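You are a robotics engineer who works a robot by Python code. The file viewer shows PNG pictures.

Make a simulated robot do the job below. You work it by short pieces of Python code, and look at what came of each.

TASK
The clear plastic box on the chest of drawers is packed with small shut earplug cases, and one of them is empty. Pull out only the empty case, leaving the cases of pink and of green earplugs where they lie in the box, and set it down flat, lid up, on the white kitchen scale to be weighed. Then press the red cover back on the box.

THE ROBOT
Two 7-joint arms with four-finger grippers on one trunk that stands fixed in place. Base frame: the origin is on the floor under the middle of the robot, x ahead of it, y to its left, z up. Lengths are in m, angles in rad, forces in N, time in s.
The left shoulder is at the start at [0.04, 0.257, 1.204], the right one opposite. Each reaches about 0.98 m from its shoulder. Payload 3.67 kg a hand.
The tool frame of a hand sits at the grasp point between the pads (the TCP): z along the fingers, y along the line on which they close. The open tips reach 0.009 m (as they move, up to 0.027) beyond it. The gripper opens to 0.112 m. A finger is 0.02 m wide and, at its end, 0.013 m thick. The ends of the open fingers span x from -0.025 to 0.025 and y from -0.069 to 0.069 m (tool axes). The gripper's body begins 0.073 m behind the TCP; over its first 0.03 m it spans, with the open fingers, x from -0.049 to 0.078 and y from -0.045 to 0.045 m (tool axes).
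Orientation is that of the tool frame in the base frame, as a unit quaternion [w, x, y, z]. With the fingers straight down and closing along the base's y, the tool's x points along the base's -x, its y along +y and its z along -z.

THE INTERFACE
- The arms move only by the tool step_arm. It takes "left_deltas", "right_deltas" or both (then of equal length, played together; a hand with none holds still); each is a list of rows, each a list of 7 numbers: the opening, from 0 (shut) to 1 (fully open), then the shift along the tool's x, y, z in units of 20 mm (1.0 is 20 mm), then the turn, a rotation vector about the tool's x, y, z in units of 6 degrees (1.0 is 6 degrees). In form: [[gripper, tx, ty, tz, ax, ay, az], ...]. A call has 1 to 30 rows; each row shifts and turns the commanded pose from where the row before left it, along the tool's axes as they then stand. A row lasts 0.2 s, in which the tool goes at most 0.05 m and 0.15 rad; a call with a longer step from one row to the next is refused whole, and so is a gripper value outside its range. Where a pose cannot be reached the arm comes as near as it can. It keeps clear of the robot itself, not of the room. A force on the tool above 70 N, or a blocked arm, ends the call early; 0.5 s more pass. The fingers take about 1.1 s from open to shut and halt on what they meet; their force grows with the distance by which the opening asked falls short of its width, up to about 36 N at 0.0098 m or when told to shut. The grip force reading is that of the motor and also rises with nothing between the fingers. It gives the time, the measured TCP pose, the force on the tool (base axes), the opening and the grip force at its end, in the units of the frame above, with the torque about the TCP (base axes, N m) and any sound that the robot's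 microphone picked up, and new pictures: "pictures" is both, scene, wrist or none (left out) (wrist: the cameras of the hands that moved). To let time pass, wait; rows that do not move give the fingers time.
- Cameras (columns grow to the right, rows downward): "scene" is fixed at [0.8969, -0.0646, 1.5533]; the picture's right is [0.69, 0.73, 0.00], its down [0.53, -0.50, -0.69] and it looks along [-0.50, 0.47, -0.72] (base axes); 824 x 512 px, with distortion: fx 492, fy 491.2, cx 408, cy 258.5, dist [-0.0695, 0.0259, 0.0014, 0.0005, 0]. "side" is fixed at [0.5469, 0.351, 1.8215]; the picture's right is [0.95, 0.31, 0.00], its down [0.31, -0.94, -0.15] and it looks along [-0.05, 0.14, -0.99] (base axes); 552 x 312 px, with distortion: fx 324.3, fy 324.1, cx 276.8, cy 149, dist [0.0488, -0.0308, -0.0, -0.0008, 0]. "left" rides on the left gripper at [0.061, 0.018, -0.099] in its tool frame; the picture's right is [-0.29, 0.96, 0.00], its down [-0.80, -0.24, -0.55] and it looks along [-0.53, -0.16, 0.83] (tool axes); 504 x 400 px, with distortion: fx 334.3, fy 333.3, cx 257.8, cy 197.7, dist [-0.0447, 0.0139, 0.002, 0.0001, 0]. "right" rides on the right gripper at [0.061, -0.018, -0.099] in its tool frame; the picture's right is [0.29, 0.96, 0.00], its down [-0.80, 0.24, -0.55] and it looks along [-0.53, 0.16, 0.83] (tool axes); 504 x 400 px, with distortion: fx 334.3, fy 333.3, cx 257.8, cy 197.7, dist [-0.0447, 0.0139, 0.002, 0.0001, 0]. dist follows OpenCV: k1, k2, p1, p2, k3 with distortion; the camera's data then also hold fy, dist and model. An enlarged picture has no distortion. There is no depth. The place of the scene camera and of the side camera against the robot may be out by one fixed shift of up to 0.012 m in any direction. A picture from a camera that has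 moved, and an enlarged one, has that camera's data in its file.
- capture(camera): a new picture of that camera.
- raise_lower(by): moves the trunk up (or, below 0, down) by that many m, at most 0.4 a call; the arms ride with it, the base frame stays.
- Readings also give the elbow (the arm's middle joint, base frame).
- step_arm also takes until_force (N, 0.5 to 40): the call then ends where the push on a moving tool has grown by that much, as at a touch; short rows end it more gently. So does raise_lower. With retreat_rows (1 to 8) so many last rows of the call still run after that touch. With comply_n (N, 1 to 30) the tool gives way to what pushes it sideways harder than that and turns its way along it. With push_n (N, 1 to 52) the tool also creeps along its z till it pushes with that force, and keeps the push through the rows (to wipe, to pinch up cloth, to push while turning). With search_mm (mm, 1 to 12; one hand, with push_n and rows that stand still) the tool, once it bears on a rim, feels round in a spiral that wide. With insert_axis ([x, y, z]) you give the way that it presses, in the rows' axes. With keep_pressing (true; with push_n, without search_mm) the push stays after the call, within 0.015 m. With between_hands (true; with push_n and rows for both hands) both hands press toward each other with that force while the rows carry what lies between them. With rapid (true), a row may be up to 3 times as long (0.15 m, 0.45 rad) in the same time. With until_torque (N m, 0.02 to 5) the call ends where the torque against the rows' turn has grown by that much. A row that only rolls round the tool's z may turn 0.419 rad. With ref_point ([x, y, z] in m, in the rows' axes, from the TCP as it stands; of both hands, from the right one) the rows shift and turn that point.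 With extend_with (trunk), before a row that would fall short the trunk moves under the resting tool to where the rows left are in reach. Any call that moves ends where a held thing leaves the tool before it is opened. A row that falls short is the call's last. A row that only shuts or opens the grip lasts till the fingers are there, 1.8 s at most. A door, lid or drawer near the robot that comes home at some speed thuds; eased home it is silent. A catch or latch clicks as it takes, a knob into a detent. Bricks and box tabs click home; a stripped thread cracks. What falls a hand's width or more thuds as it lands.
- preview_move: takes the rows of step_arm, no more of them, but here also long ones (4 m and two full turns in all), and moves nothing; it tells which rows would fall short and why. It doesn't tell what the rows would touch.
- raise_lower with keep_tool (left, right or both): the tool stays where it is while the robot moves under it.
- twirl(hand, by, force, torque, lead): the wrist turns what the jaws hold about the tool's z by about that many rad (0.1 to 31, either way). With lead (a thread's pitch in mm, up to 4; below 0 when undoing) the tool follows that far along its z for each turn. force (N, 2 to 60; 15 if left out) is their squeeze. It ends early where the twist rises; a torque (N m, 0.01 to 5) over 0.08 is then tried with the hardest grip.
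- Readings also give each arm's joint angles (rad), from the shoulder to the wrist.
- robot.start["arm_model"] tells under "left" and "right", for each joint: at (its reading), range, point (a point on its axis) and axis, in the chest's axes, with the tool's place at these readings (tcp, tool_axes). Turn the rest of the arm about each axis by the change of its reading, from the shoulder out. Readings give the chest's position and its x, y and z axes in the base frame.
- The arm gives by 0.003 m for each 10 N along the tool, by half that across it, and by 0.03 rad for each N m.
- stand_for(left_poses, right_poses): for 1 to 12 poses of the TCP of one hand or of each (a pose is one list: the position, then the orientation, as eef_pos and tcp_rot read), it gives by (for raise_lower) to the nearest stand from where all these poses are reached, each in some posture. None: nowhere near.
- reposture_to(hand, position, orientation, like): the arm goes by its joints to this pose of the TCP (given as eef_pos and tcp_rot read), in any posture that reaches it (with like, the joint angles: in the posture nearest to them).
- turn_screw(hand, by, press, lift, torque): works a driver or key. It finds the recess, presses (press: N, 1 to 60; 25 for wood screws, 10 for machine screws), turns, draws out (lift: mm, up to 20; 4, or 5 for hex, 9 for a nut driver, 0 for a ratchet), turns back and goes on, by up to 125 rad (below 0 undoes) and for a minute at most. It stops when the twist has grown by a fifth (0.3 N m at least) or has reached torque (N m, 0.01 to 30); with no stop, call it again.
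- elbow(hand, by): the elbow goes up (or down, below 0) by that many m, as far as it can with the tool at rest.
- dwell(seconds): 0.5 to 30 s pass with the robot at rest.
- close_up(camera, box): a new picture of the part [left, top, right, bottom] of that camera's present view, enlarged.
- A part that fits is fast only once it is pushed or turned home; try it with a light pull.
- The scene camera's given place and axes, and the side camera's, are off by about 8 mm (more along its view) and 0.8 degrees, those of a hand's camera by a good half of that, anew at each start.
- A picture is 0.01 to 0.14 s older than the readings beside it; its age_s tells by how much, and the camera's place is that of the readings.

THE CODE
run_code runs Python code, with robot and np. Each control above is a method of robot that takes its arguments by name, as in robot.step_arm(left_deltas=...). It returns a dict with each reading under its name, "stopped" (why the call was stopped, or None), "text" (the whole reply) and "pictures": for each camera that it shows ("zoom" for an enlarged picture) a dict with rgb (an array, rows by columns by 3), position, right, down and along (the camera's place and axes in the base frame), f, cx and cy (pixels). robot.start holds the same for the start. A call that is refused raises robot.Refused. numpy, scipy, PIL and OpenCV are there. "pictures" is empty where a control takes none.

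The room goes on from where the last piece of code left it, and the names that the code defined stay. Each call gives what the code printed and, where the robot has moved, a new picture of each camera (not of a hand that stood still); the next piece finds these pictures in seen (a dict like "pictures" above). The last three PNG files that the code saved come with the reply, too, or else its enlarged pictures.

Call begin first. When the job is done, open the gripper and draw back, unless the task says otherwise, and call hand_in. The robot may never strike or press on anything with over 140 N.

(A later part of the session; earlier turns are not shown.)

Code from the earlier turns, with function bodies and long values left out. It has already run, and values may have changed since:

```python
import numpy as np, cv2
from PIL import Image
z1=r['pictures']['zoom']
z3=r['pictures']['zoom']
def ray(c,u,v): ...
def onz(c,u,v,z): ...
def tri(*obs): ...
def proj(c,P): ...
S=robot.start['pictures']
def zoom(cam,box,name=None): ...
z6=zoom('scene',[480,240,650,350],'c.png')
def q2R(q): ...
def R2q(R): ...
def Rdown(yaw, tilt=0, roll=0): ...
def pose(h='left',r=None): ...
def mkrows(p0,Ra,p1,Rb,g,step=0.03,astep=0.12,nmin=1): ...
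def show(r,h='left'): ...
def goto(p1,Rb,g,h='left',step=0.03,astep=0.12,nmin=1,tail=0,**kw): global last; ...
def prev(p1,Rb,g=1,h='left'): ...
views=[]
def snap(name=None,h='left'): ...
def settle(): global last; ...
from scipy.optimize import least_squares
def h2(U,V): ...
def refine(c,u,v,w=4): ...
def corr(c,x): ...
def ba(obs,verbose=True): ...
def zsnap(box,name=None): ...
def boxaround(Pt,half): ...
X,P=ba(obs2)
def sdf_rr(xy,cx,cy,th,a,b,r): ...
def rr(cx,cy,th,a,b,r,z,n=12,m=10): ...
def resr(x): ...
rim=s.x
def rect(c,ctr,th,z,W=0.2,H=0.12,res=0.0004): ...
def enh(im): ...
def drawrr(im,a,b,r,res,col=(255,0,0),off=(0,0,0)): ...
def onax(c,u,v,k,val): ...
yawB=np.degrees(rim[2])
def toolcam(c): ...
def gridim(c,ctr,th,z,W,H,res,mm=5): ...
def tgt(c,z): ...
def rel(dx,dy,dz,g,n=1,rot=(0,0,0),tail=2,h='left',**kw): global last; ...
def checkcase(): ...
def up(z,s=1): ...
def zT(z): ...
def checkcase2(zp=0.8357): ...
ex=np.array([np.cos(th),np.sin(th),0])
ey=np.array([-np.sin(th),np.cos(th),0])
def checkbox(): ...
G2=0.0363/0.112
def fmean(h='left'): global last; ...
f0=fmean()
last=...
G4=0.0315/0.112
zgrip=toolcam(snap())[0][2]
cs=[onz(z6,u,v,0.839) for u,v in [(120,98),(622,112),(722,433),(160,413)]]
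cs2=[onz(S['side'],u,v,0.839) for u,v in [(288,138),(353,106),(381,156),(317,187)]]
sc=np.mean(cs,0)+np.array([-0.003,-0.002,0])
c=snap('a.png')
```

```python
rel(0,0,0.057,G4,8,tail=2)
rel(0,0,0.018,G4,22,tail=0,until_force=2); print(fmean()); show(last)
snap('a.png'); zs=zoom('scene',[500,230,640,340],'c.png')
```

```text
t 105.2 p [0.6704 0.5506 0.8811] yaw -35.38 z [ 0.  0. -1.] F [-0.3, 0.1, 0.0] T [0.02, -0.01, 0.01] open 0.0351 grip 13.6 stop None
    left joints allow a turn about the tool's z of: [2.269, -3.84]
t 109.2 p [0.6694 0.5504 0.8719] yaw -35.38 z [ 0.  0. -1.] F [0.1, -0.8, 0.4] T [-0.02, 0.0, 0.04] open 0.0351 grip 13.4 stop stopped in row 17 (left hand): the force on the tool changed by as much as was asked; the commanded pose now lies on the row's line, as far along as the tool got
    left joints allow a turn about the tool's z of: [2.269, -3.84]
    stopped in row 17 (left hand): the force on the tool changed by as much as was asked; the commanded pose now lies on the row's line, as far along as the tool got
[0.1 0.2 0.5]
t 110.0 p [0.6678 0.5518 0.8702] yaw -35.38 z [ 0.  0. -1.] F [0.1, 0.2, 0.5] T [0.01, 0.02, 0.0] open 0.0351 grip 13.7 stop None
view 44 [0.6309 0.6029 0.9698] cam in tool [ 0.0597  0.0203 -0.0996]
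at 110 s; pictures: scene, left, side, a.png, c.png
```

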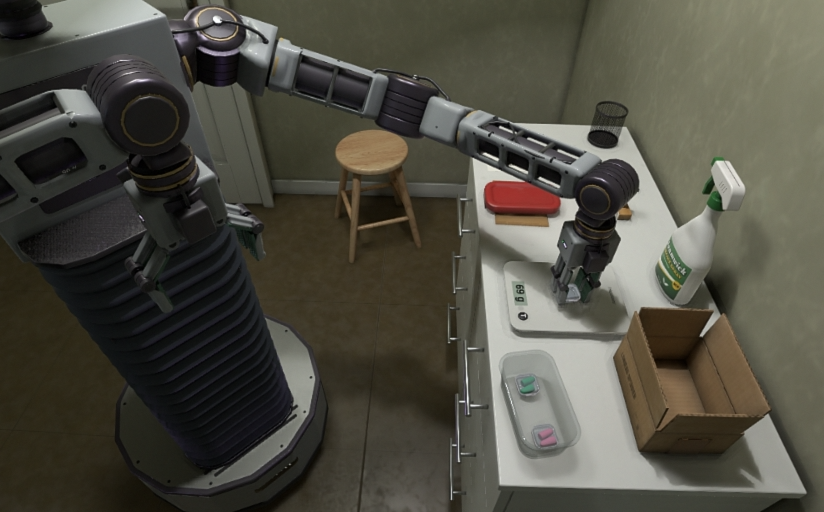

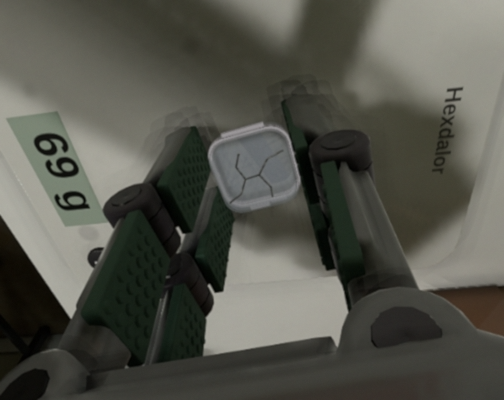

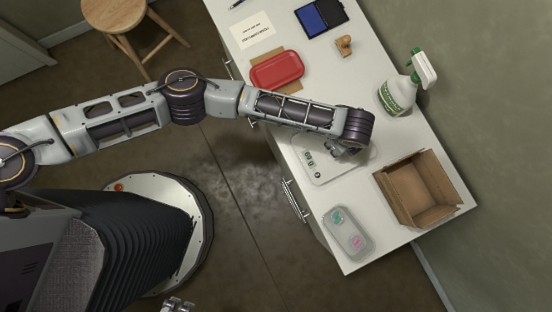

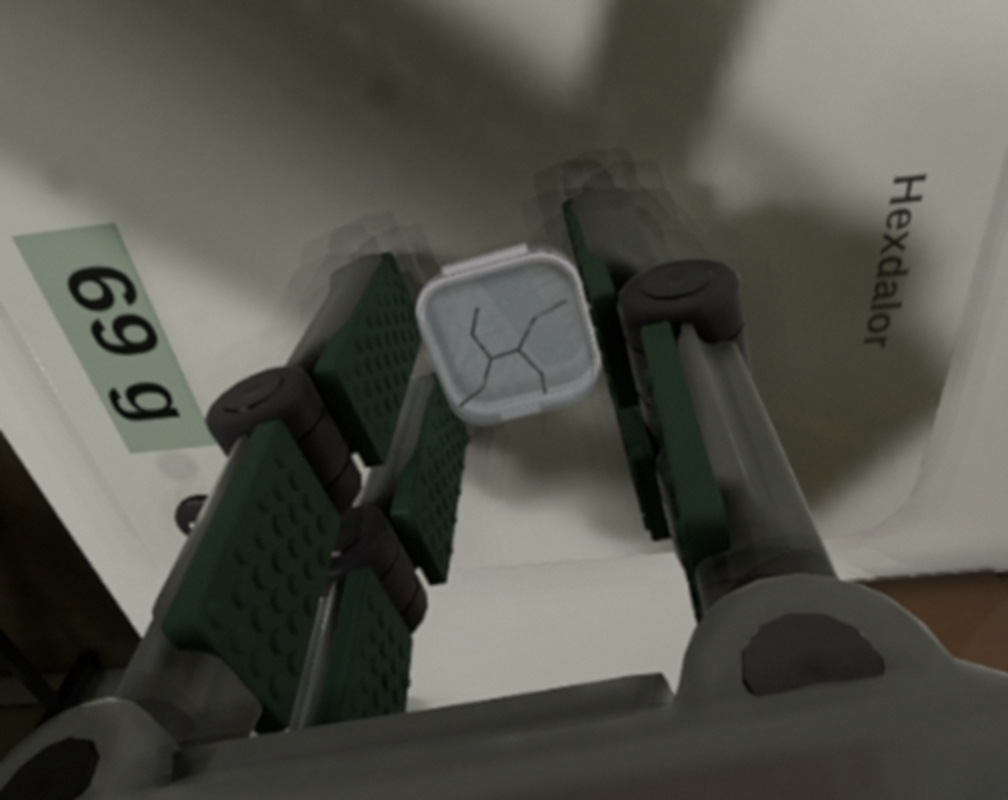

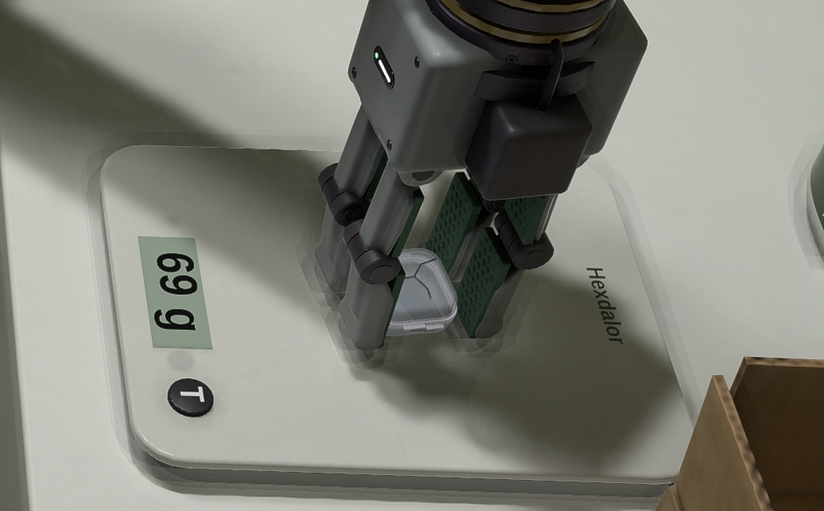

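```python
rel(0,0,0,0.052/0.112,1,tail=3)
rel(0,0,-0.085,0.052/0.112,8,tail=1)
rel(0,0,0,1,1,tail=2); settle()
snap('a.png'); zs=zoom('scene',[500,250,640,340],'c.png')
```

```text
t 111.1 p [0.6679 0.5514 0.8699] yaw -35.38 z [-0.0006 -0.0019 -1.    ] F [-0.4, -0.3, 0.1] T [0.0, 0.0, 0.0] open 0.0519 grip 0.0 stop None
    left joints allow a turn about the tool's z of: [2.269, -3.84]
t 113.2 p [0.6682 0.5511 0.9559] yaw -35.38 z [-0.0006 -0.0019 -1.    ] F [-0.4, 0.1, 0.6] T [0.01, -0.01, -0.04] open 0.0519 grip 0.0 stop None
    left joints allow a turn about the tool's z of: [2.269, -3.84]
t 114.6 p [0.6686 0.5514 0.9556] yaw -35.38 z [ 0.  0. -1.] F [1.2, -0.1, -0.4] T [0.04, 0.01, 0.03] open 0.1118 grip 0.1 stop None
    left joints allow a turn about the tool's z of: [2.269, -3.84]
view 45 [0.6312 0.6026 1.0546] cam in tool [ 0.06    0.0201 -0.0991]
at 115 s; pictures: scene, left, side, a.png, c.png
```

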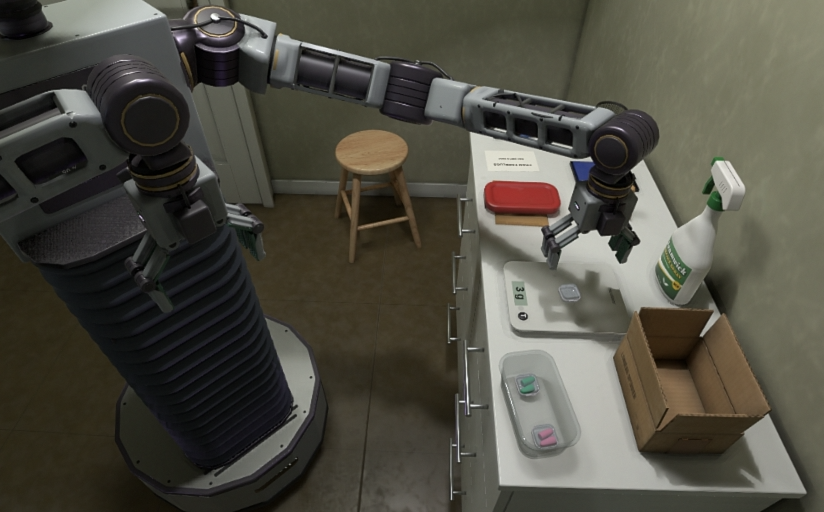

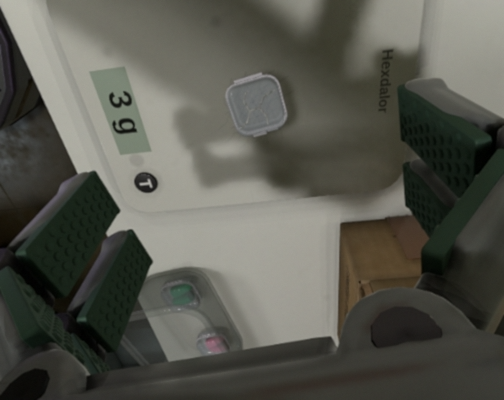

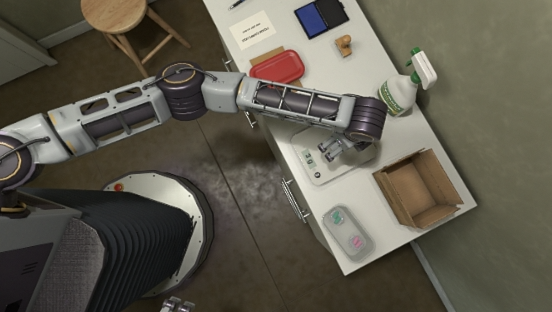

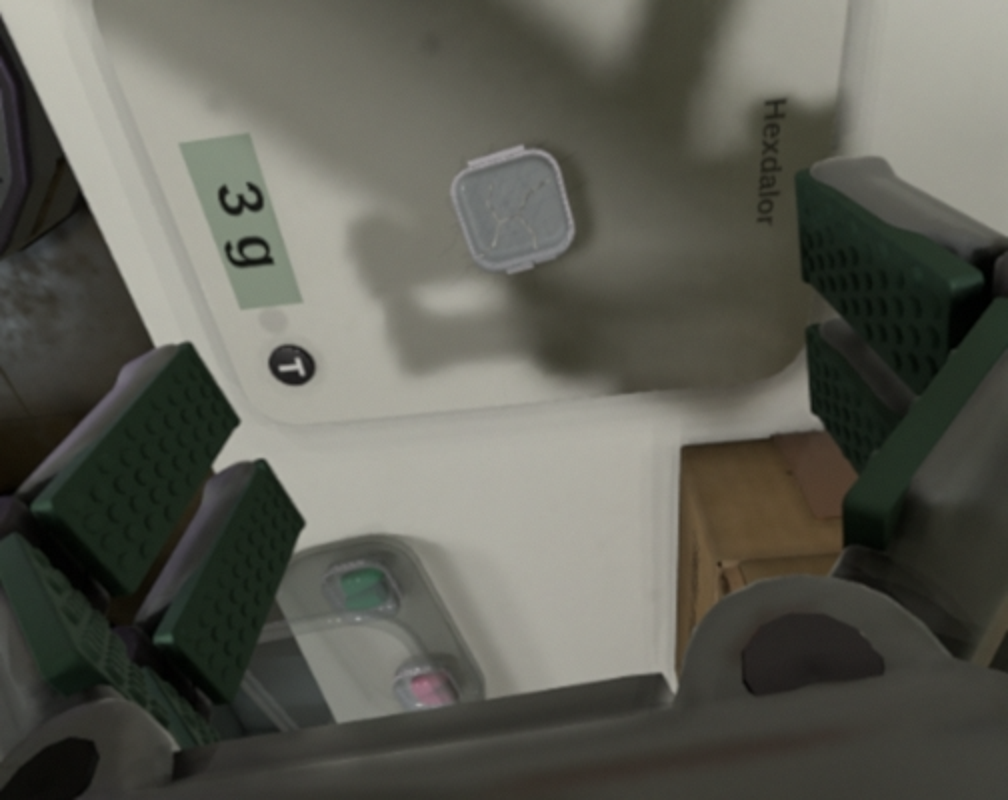

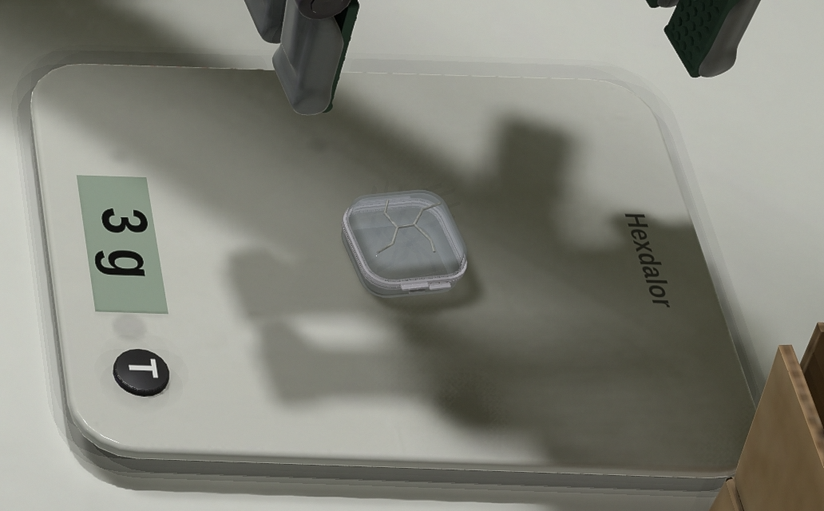

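```python
zbox_s=zoom('scene',[485,340,605,465]); zbox_d=zoom('side',[310,195,390,270])
zl=zoom('scene',[474,170,570,230],'c.png')
goto([0.74,0.338,0.96],Rdown(yawB),1,step=0.025,tail=2); settle(); i1=len(views); snap()
zz1=zsnap([130,20,400,290])
goto([0.775,0.312,0.95],Rdown(yawB,15),1,step=0.025,tail=2); settle(); i2=len(views); snap()
zz2=zsnap([130,0,400,290])
ims=[drawrr(enh(rect(corr(views[i],X),rim,rim[2],rim[6],0.2,0.12,0.0002)),*rim[3:6],0.0002) for i in (i1+1,i2+1)]
Image.fromarray(ims[0]).save('a.png');Image.fromarray(ims[1]).save('b.png')
```

```text
t 117.7 p [0.7386 0.3369 0.9582] yaw -35.89 z [-0.0044 -0.0007 -1.    ] F [0.6, -0.4, 0.3] T [-0.03, 0.03, 0.06] open 0.1118 grip 0.0 stop None
    left joints allow a turn about the tool's z of: [2.618, -3.665]
view 46 [0.7018 0.3875 1.06  ] cam in tool [ 0.0601  0.0194 -0.1017]
view 47 479.9 (396, 504, 3)
t 119.9 p [0.7681 0.3207 0.9541] yaw -35.32 z [-0.1407  0.0971 -0.9853] F [0.3, -0.2, 0.2] T [0.0, 0.02, 0.05] open 0.1118 grip 0.1 stop None
    left hand out of reach, approached as far as the arm can: row 3 (row 3: the arm is stretched; short by 0.015 m and 0.087 rad)
    left joints allow a turn about the tool's z of: [2.443, -3.665]
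view 48 [0.7445 0.3608 1.0629] cam in tool [ 0.0605  0.0191 -0.0998]
view 49 445.9 (396, 504, 3)
at 120 s; pictures: scene, left, side, c.png, a.png, b.png
```

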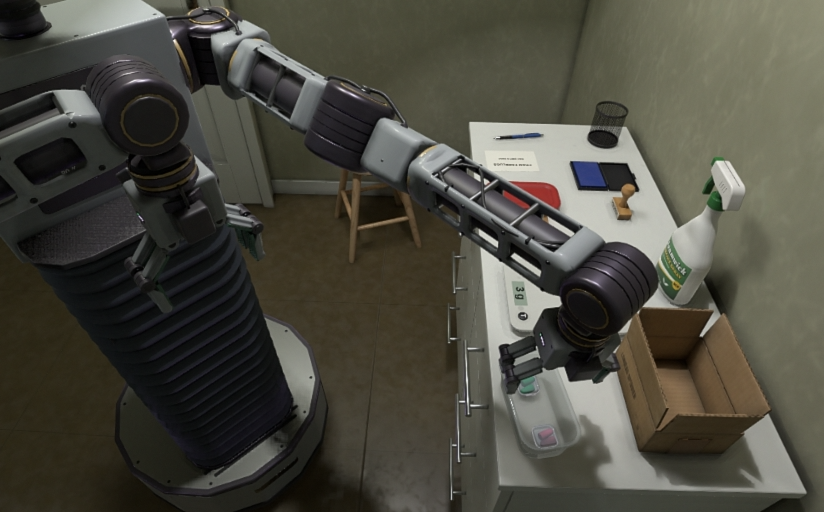

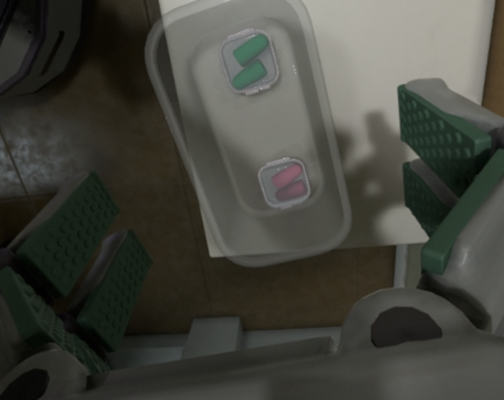

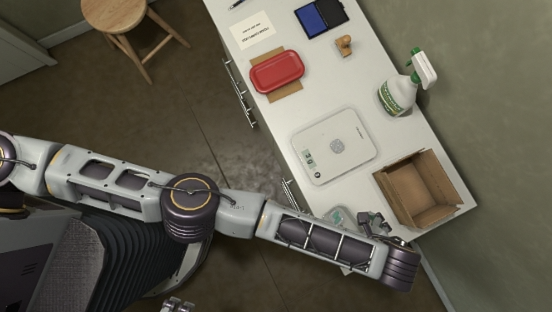

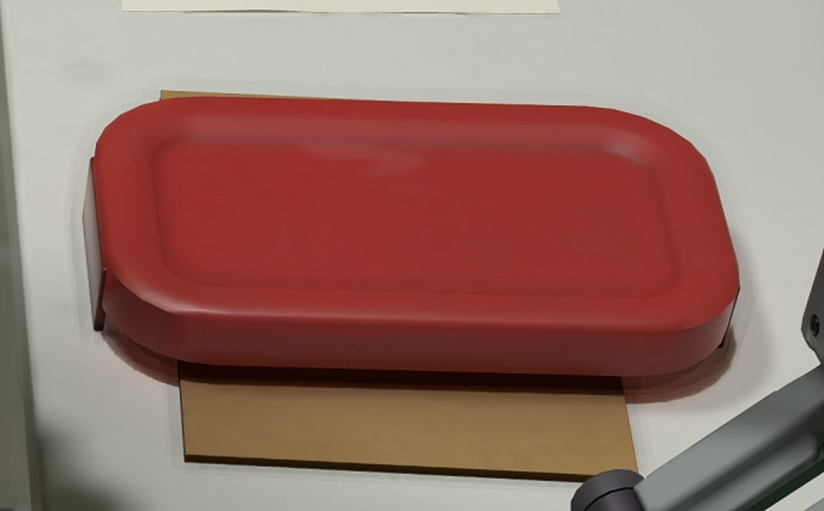

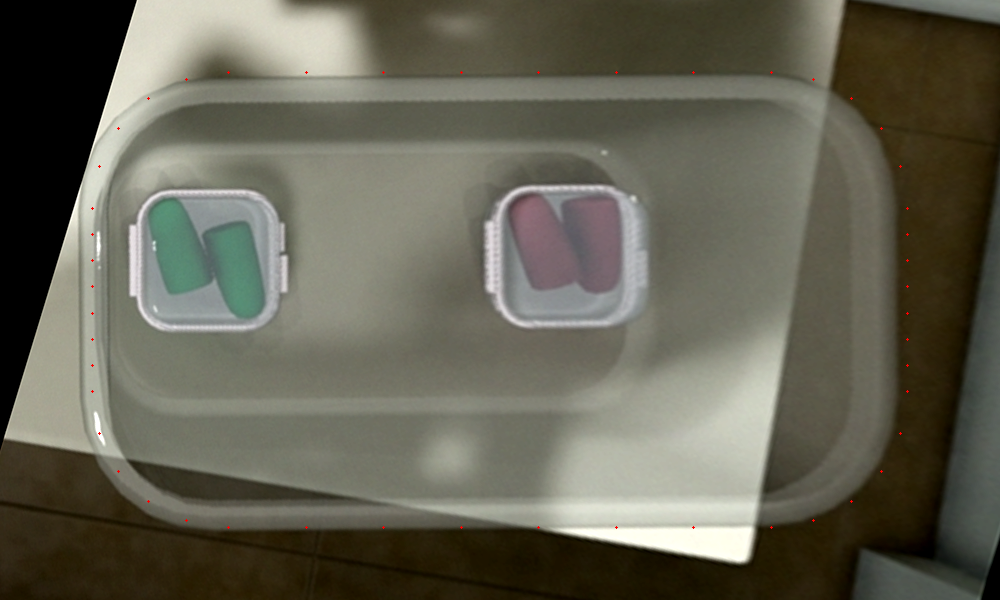

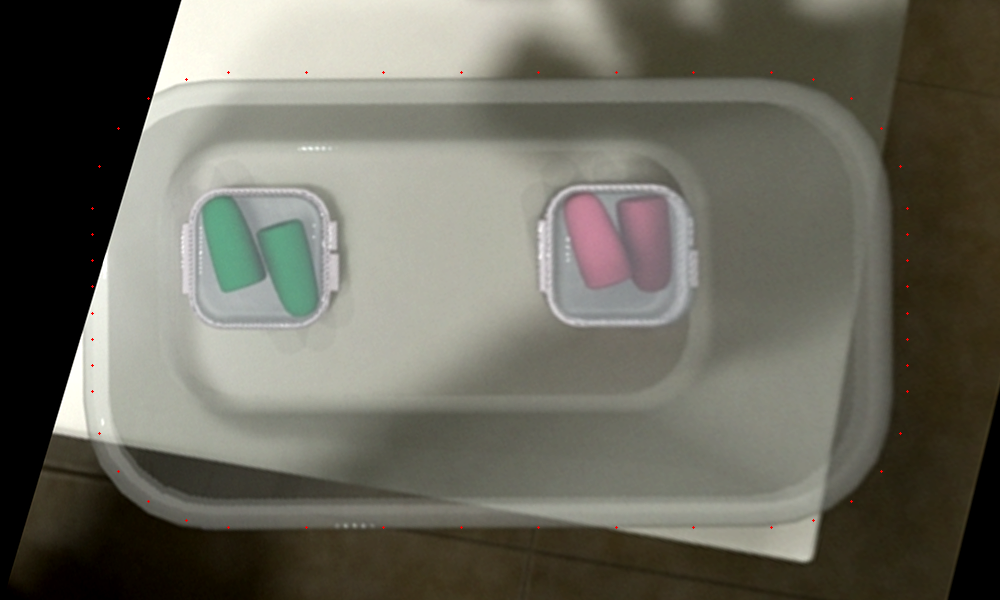

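```python
boxc=np.array([rim[0],rim[1],0])+ex*(-0.0025)+ey*(-0.0004); boxyaw=-35.3; print(boxc)
goto([0.70,0.37,1.0],Rdown(yawB),1,step=0.025,tail=2)
goto([0.42,0.70,0.97],Rdown(44),1,step=0.03,tail=2); settle(); ic=len(views); snap()
from scipy.spatial import ConvexHull
def redcontour(c,n=150):
    im=c['rgb'].astype(np.float32); sc_=3
    red=(im[...,0]-im[...,1])/(im[...,0]+im[...,1]+8)
    red=cv2.resize(red,None,fx=sc_,fy=sc_,interpolation=cv2.INTER_LINEAR)
    m=(red>0.27).astype(np.uint8); m=cv2.morphologyEx(m,cv2.MORPH_OPEN,np.ones((3,3)))
    cs,_=cv2.findContours(m,cv2.RETR_EXTERNAL,cv2.CHAIN_APPROX_NONE); k=max(cs,key=cv2.contourArea)[:,0]
    H,W=m.shape; k=k[(k[:,0]>6)&(k[:,1]>6)&(k[:,0]<W-7)&(k[:,1]<H-7)]
    k=k[::max(1,len(k)//n)]
    return (k+.5)/sc_-.5
def hulldist(uv,pts):
    h=ConvexHull(uv); return (pts@h.equations[:,:2].T+h.equations[:,2]).max(1)
def covermodel(x):
    cx,cy,t,a,b,r,z0,z1,f=x[:9]
    L=[rr(cx,cy,t,a,b,r,z0,10,0)]
    for ph in (0,0.5,1.0,1.57):
        d=f*(1-np.cos(ph)); L.append(rr(cx,cy,t,a-d,b-d,r-d,z1-f+f*np.sin(ph),10,0))
    return np.concatenate(L)
cv_=[0,1,2,3,4,5,6,ic]; cont={i:redcontour(views[i]) for i in cv_}
def resc(x):
    M=covermodel(x); e=[hulldist(proj(corr(views[i],X),M),cont[i]) for i in cv_]
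    return np.concatenate(e+[[(x[8]-0.004)*1000,(x[6]-0.826)*500]])
s=least_squares(resc,[0.425,0.72,np.radians(43),0.084,0.048,0.03,0.826,0.84,0.004],loss='soft_l1',f_scale=0.7,x_scale=0.01)
cov=s.x; print(cov,np.degrees(cov[2]),np.median(np.abs(s.fun)))
ims=[]
for i in (4,5,6,ic):
    im=cv2.resize(views[i]['rgb'],None,fx=1,fy=1).copy(); uv=proj(corr(views[i],X),covermodel(cov)); h=uv[ConvexHull(uv).vertices]
    cv2.polylines(im,[np.round(h*16).astype(np.int32)],True,(0,255,0),1,cv2.LINE_AA,4); ims.append(im)
Image.fromarray(np.vstack([np.hstack(ims[:2]),np.hstack(ims[2:])])).save('a.png')
```

```text
[0.7677 0.318  0.    ]
t 122.3 p [0.6936 0.3703 1.0023] yaw -35.86 z [-0.0007  0.0044 -1.    ] F [-0.8, 0.0, 0.8] T [0.0, -0.01, 0.0] open 0.1118 grip 0.1 stop None
    left joints allow a turn about the tool's z of: [2.618, -3.316]
t 125.9 p [0.4211 0.6984 0.9689] yaw 44.05 z [ 0.0008 -0.0019 -1.    ] F [1.0, -0.3, -0.1] T [-0.05, -0.01, 0.01] open 0.1118 grip 0.1 stop None
    left joints allow a turn about the tool's z of: [3.491, -2.443]
view 50 [0.3652 0.6701 1.0699] cam in tool [ 0.0596  0.0183 -0.101 ]
[0.4262 0.7219 0.7826 0.0834 0.0486 0.0294 0.8271 0.8467 0.0021] 44.84019904294952 0.7274836052045828
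at 126 s; pictures: scene, left, side, a.png
```

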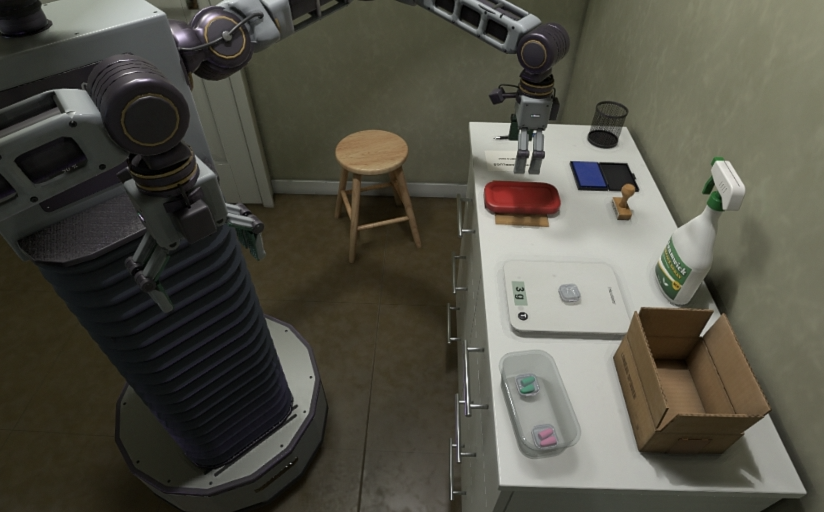

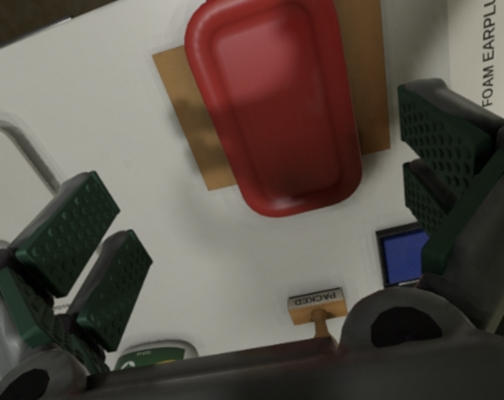

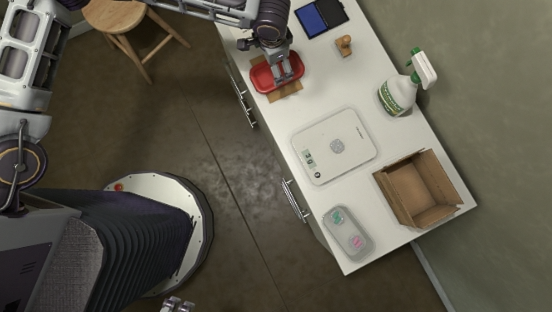

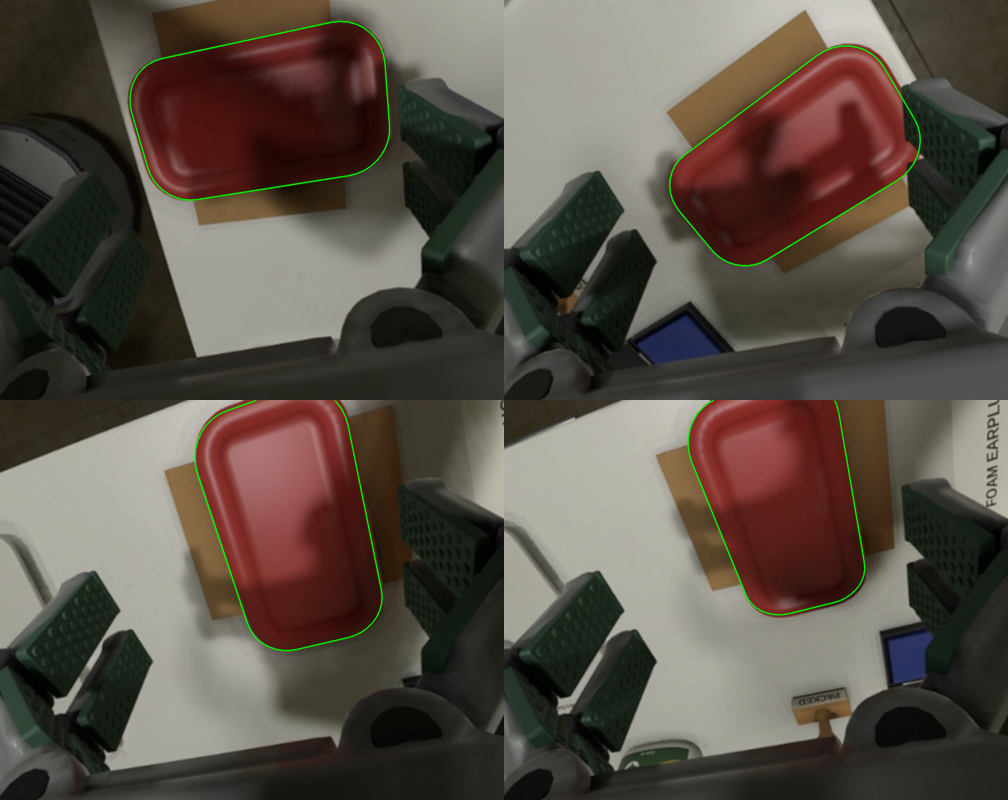

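```python
def fitcam(ob):
    def res(x):
        e=[(proj(corr(c,x),Pt)[0]-uv)/c['f']*1500 for c,Pt,uv in ob]
        return np.concatenate(e+[x[:3]/0.012*2,x[3:]/0.014*2])
    s=least_squares(res,np.zeros(6),x_scale=0.01); print(s.x,s.fun[:-6].round(1)); return s.x
XS=fitcam([(z3,P['A'],(249,389)),(z3,P['B'],(496,401)),(z3,P['C'],(237,191)),(z6,P['T'],(212,350)),(z1,P['E'],(349,266)),(S['scene'],P['K'],(498.5,486)),(z3,P['I'],(632,234))])
def onplane(c,u,v,p0,n):
    o,d=ray(c,u,v); return o+d*((p0-o)@n)/(d@n)
cex=np.array([np.cos(cov[2]),np.sin(cov[2]),0]); cey=np.array([-cex[1],cex[0],0]); cc=np.array([cov[0],cov[1],0])
cz=corr(zl,XS)
for n,(u,v) in dict(skirtbot=(400,369),skirttop=(400,318),shadow=(400,386)).items():
    q=onplane(cz,u,v,cc-cey*cov[4],cey); print(n,q,(q-cc)@cex)
for n,(u,v) in dict(tabbot=(95,329),tabtop=(104,270),tabbot2=(82,215),tabtop2=(91,158)).items():
    q=onplane(cz,u,v,cc-cex*(cov[3]+0.001),cex); print(n,q,(q-cc)@cey)
im=zl['rgb'].copy()
for zz,col in ((0.8467,(0,255,0)),(0.832,(255,255,0))):
    for q in proj(cz,rr(*cov[:6],zz)): cv2.circle(im,(int(round(q[0])),int(round(q[1]))),1,col,-1)
Image.fromarray(im).save('a.png')
im=zbox_s['rgb'].copy()
for q in proj(corr(zbox_s,XS),rr(boxc[0],boxc[1],np.radians(boxyaw),0.081,0.045,0.027,0.8806)): cv2.circle(im,(int(round(q[0])),int(round(q[1]))),1,(255,0,0),-1)
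Image.fromarray(im).save('b.png')
```

```text
[-0.0018  0.0053 -0.0005  0.0035 -0.0074 -0.0137] [-0.2  0.   0.   0.5 -0.  -0.1 -1.4 -0.5 -1.3  1.   1.9 -0.5  0.9 -0.4]
skirtbot [0.4553 0.6822 0.8309] -0.007309526976880862
skirttop [0.4532 0.6801 0.8484] -0.010274398215368918
shadow [0.456  0.6829 0.825 ] -0.006305956908918553
tabbot [0.3788 0.6498 0.8151] -0.017640533395714034
tabtop [0.3788 0.6498 0.8359] -0.017633307000982458
tabbot2 [0.3404 0.6884 0.8113] 0.03673418015623504
tabtop2 [0.3413 0.6874 0.8327] 0.035448941626819136
at 126 s; pictures: a.png, b.png
```

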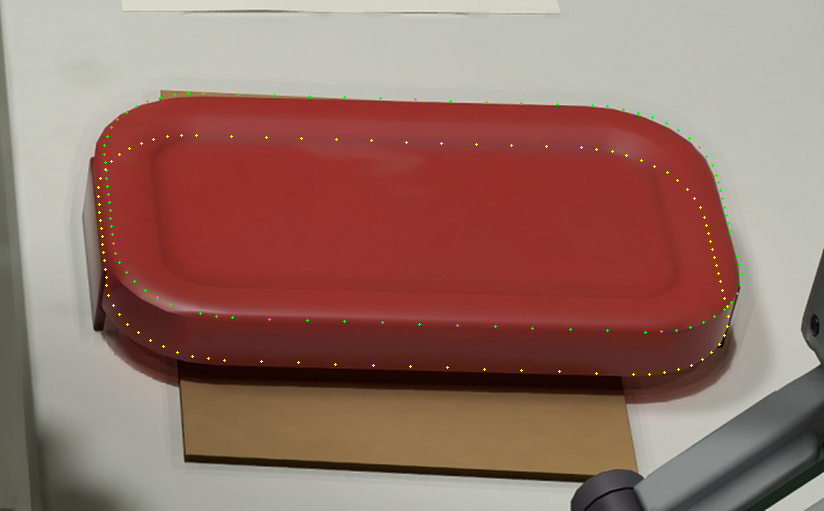

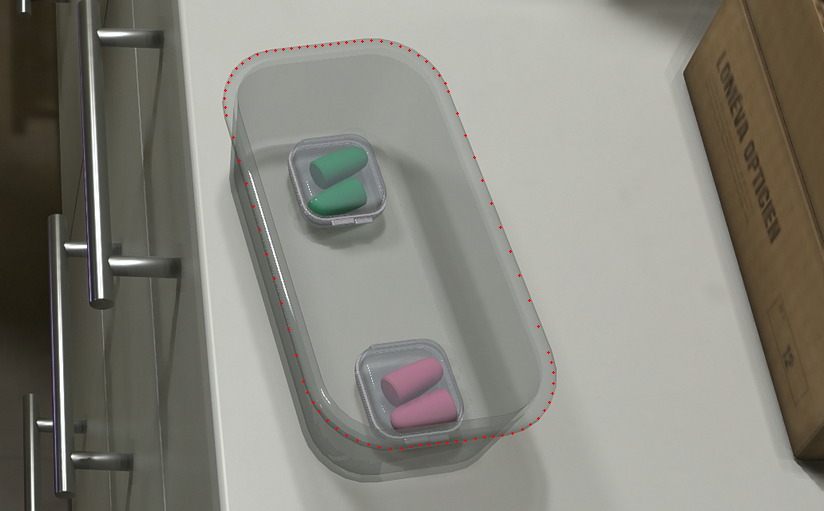

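```python
cyaw=np.degrees(cov[2])
goto(cc+[0,0,0.905],Rdown(cyaw),1,step=0.015,tail=2); settle(); c=snap('a.png'); print(toolcam(c))
q,t=tgt(c,0.844); print(q,np.degrees(t))
Image.fromarray(drawrr(gridim(c,q,t,0.844,0.2,0.14,0.0002),*cov[3:6],0.0002)).save('b.png')
```

```text
t 128.0 p [0.4285 0.7238 0.9047] yaw 44.56 z [-0.0022 -0.0052 -1.    ] F [0.0, -0.1, 0.2] T [0.01, 0.05, 0.02] open 0.1118 grip 0.0 stop None
    left joints allow a turn about the tool's z of: [3.491, -2.443]
view 51 [0.3724 0.6939 1.0044] cam in tool [ 0.062   0.0176 -0.0994]
(array([0.4284, 0.723 , 0.9041]), array([[-0.7134, -0.7007, -0.0042],
       [-0.7007,  0.7135, -0.0038],
       [ 0.0057,  0.0002, -1.    ]]))
[0.4277 0.7233 0.844 ] 44.48319738803826
at 129 s; pictures: scene, left, side, a.png, b.png
```

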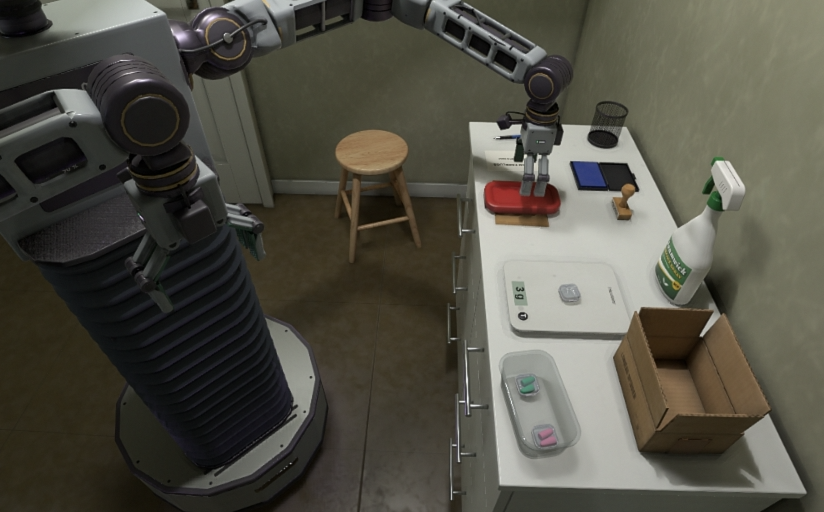

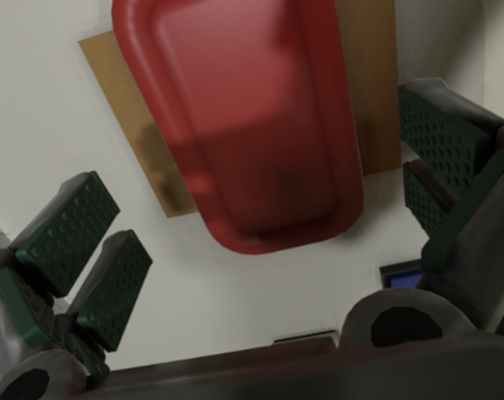

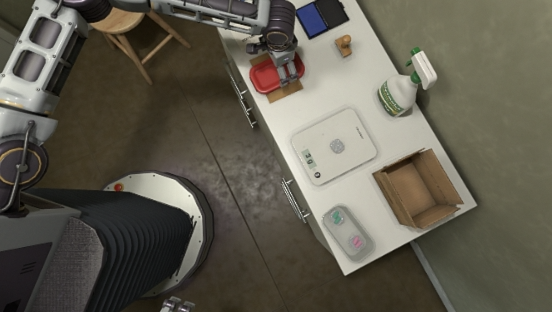

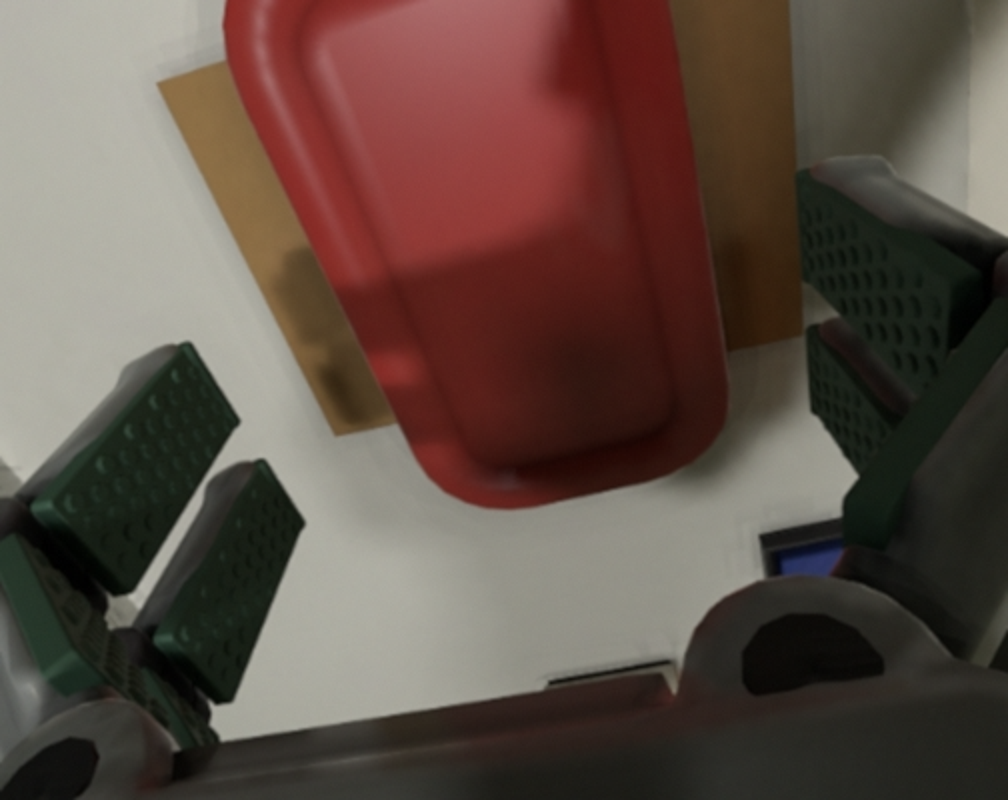

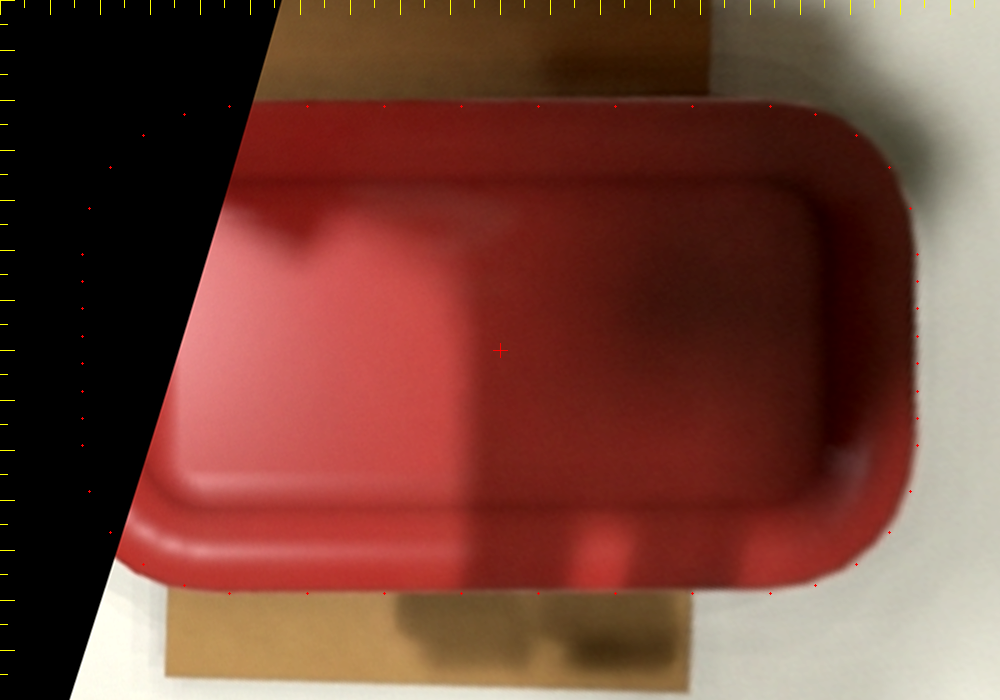

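```python
rel(0.0005,0.0007,0.035,1,5,rot=(0,-0.15,0.0),tail=0)
rel(0,0,0.0225,1,6,tail=2,until_force=5); print(fmean()); c=snap('a.png'); print(toolcam(c))
q,t=tgt(c,0.844); print(q,np.degrees(t))
Image.fromarray(drawrr(gridim(c,q,t,0.844,0.2,0.14,0.0002),*cov[3:6],0.0002)).save('b.png')
zl2=zoom('scene',[474,165,570,230],'c.png')
```

```text
t 129.9 p [0.4272 0.7226 0.868 ] yaw 44.67 z [ 0.0026 -0.0011 -1.    ] F [0.2, -0.3, 0.6] T [0.04, 0.02, -0.01] open 0.1118 grip 0.1 stop None
    left joints allow a turn about the tool's z of: [3.491, -2.443]
t 131.7 p [0.4266 0.723  0.8461] yaw 44.67 z [ 0.0018  0.0008 -1.    ] F [-0.6, 0.1, 0.1] T [0.04, 0.01, -0.01] open 0.1118 grip 0.0 stop None
    left joints allow a turn about the tool's z of: [3.491, -2.443]
[ 0.5 -0.3 -0.6]
view 52 [0.3709 0.6926 0.9453] cam in tool [ 0.0609  0.0175 -0.0991]
(array([0.4275, 0.7221, 0.8455]), array([[-0.7139, -0.7003,  0.0015],
       [-0.7003,  0.7139,  0.0005],
       [-0.0014, -0.0007, -1.    ]]))
[0.427  0.7226 0.844 ] 44.447364245922614
at 133 s; pictures: scene, left, side, a.png, b.png, c.png
```

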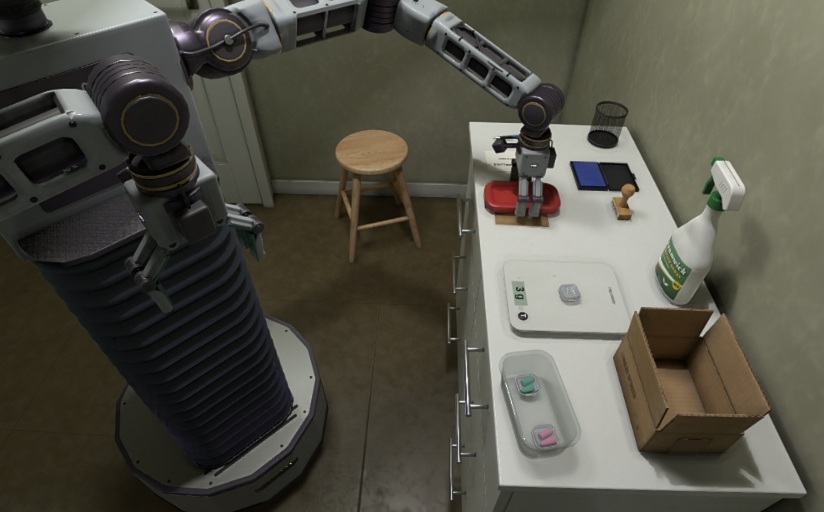

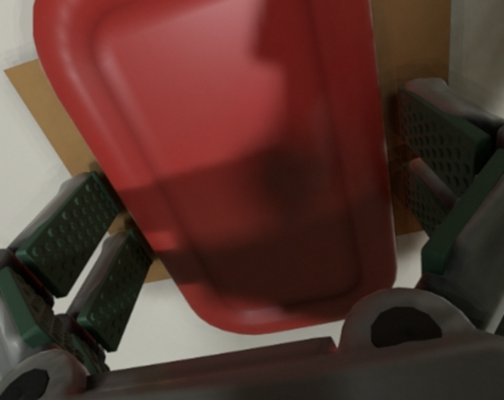

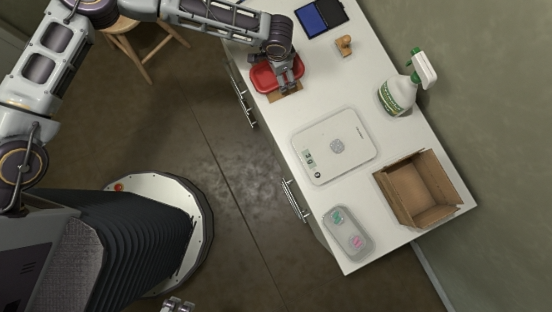

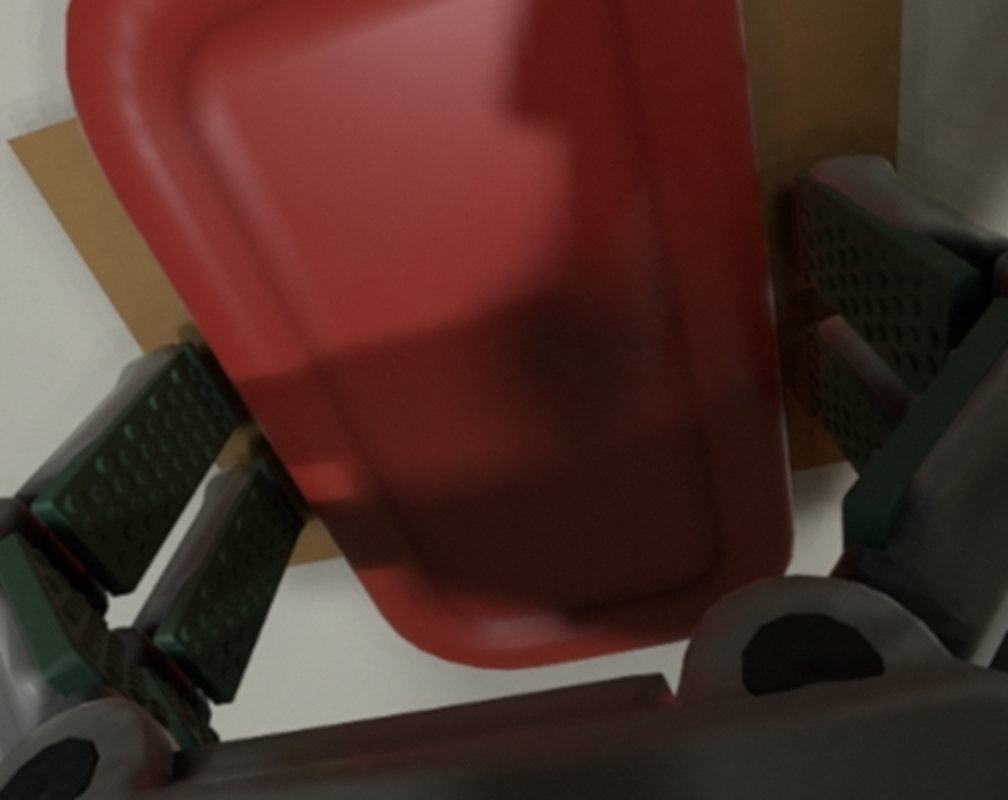

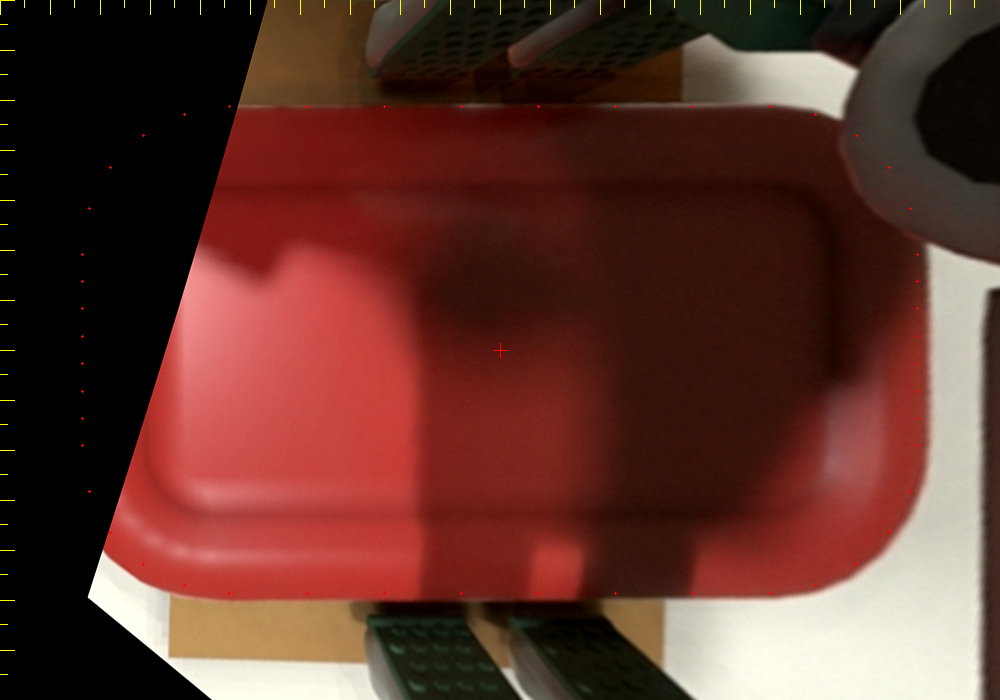

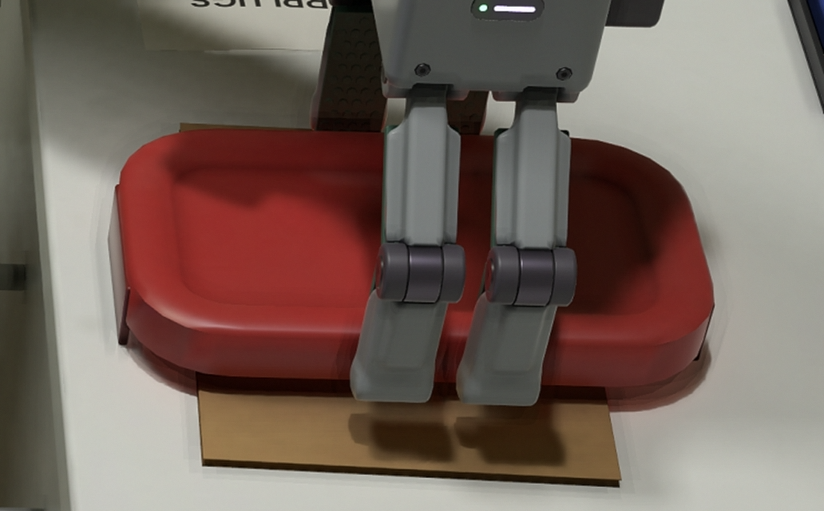

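```python
G5=0.089/0.112
rel(0,0,0,0.102/0.112,1,tail=1)
rel(0,0,0,G5,1,tail=3); print(fmean()); cg=snap(); pg,Rg=toolcam(cg); print(pg)
rel(0,0,-0.02,G5,6,tail=2); print(fmean()); show(last); snap('a.png')
zl2=zoom('scene',[474,165,570,230],'c.png')
```

```text
t 133.3 p [0.4251 0.7229 0.8462] yaw 44.67 z [ 0.0026 -0.0011 -1.    ] F [-0.1, -1.0, -0.2] T [-0.01, 0.0, 0.03] open 0.1021 grip 0.2 stop None
    left joints allow a turn about the tool's z of: [3.491, -2.443]
t 134.5 p [0.4256 0.7231 0.8462] yaw 44.67 z [ 0.0008 -0.0018 -1.    ] F [0.5, 1.0, 0.9] T [-0.03, 0.03, 0.03] open 0.0978 grip 28.8 stop None
    left joints allow a turn about the tool's z of: [3.491, -2.443]
[ 0.6 -0.8 -0.8]
view 53 [0.3717 0.6943 0.9461] cam in tool [ 0.0587  0.0172 -0.0999]
[0.4281 0.7236 0.8461]
t 137.0 p [0.4269 0.7231 0.8662] yaw 44.67 z [-0.0018 -0.0008 -1.    ] F [0.0, -0.4, -0.9] T [-0.01, -0.04, 0.02] open 0.0978 grip 29.0 stop None
    left joints allow a turn about the tool's z of: [3.491, -2.443]
[ 0.3 -0.1 -0.1]
t 137.8 p [0.4269 0.723  0.866 ] yaw 44.67 z [ 0.0008 -0.0018 -1.    ] F [0.3, -0.1, -0.1] T [-0.04, -0.03, -0.03] open 0.0978 grip 29.4 stop None
view 54 [0.3716 0.6936 0.9653] cam in tool [ 0.0601  0.0178 -0.0993]
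at 138 s; pictures: scene, left, side, a.png, c.png
```

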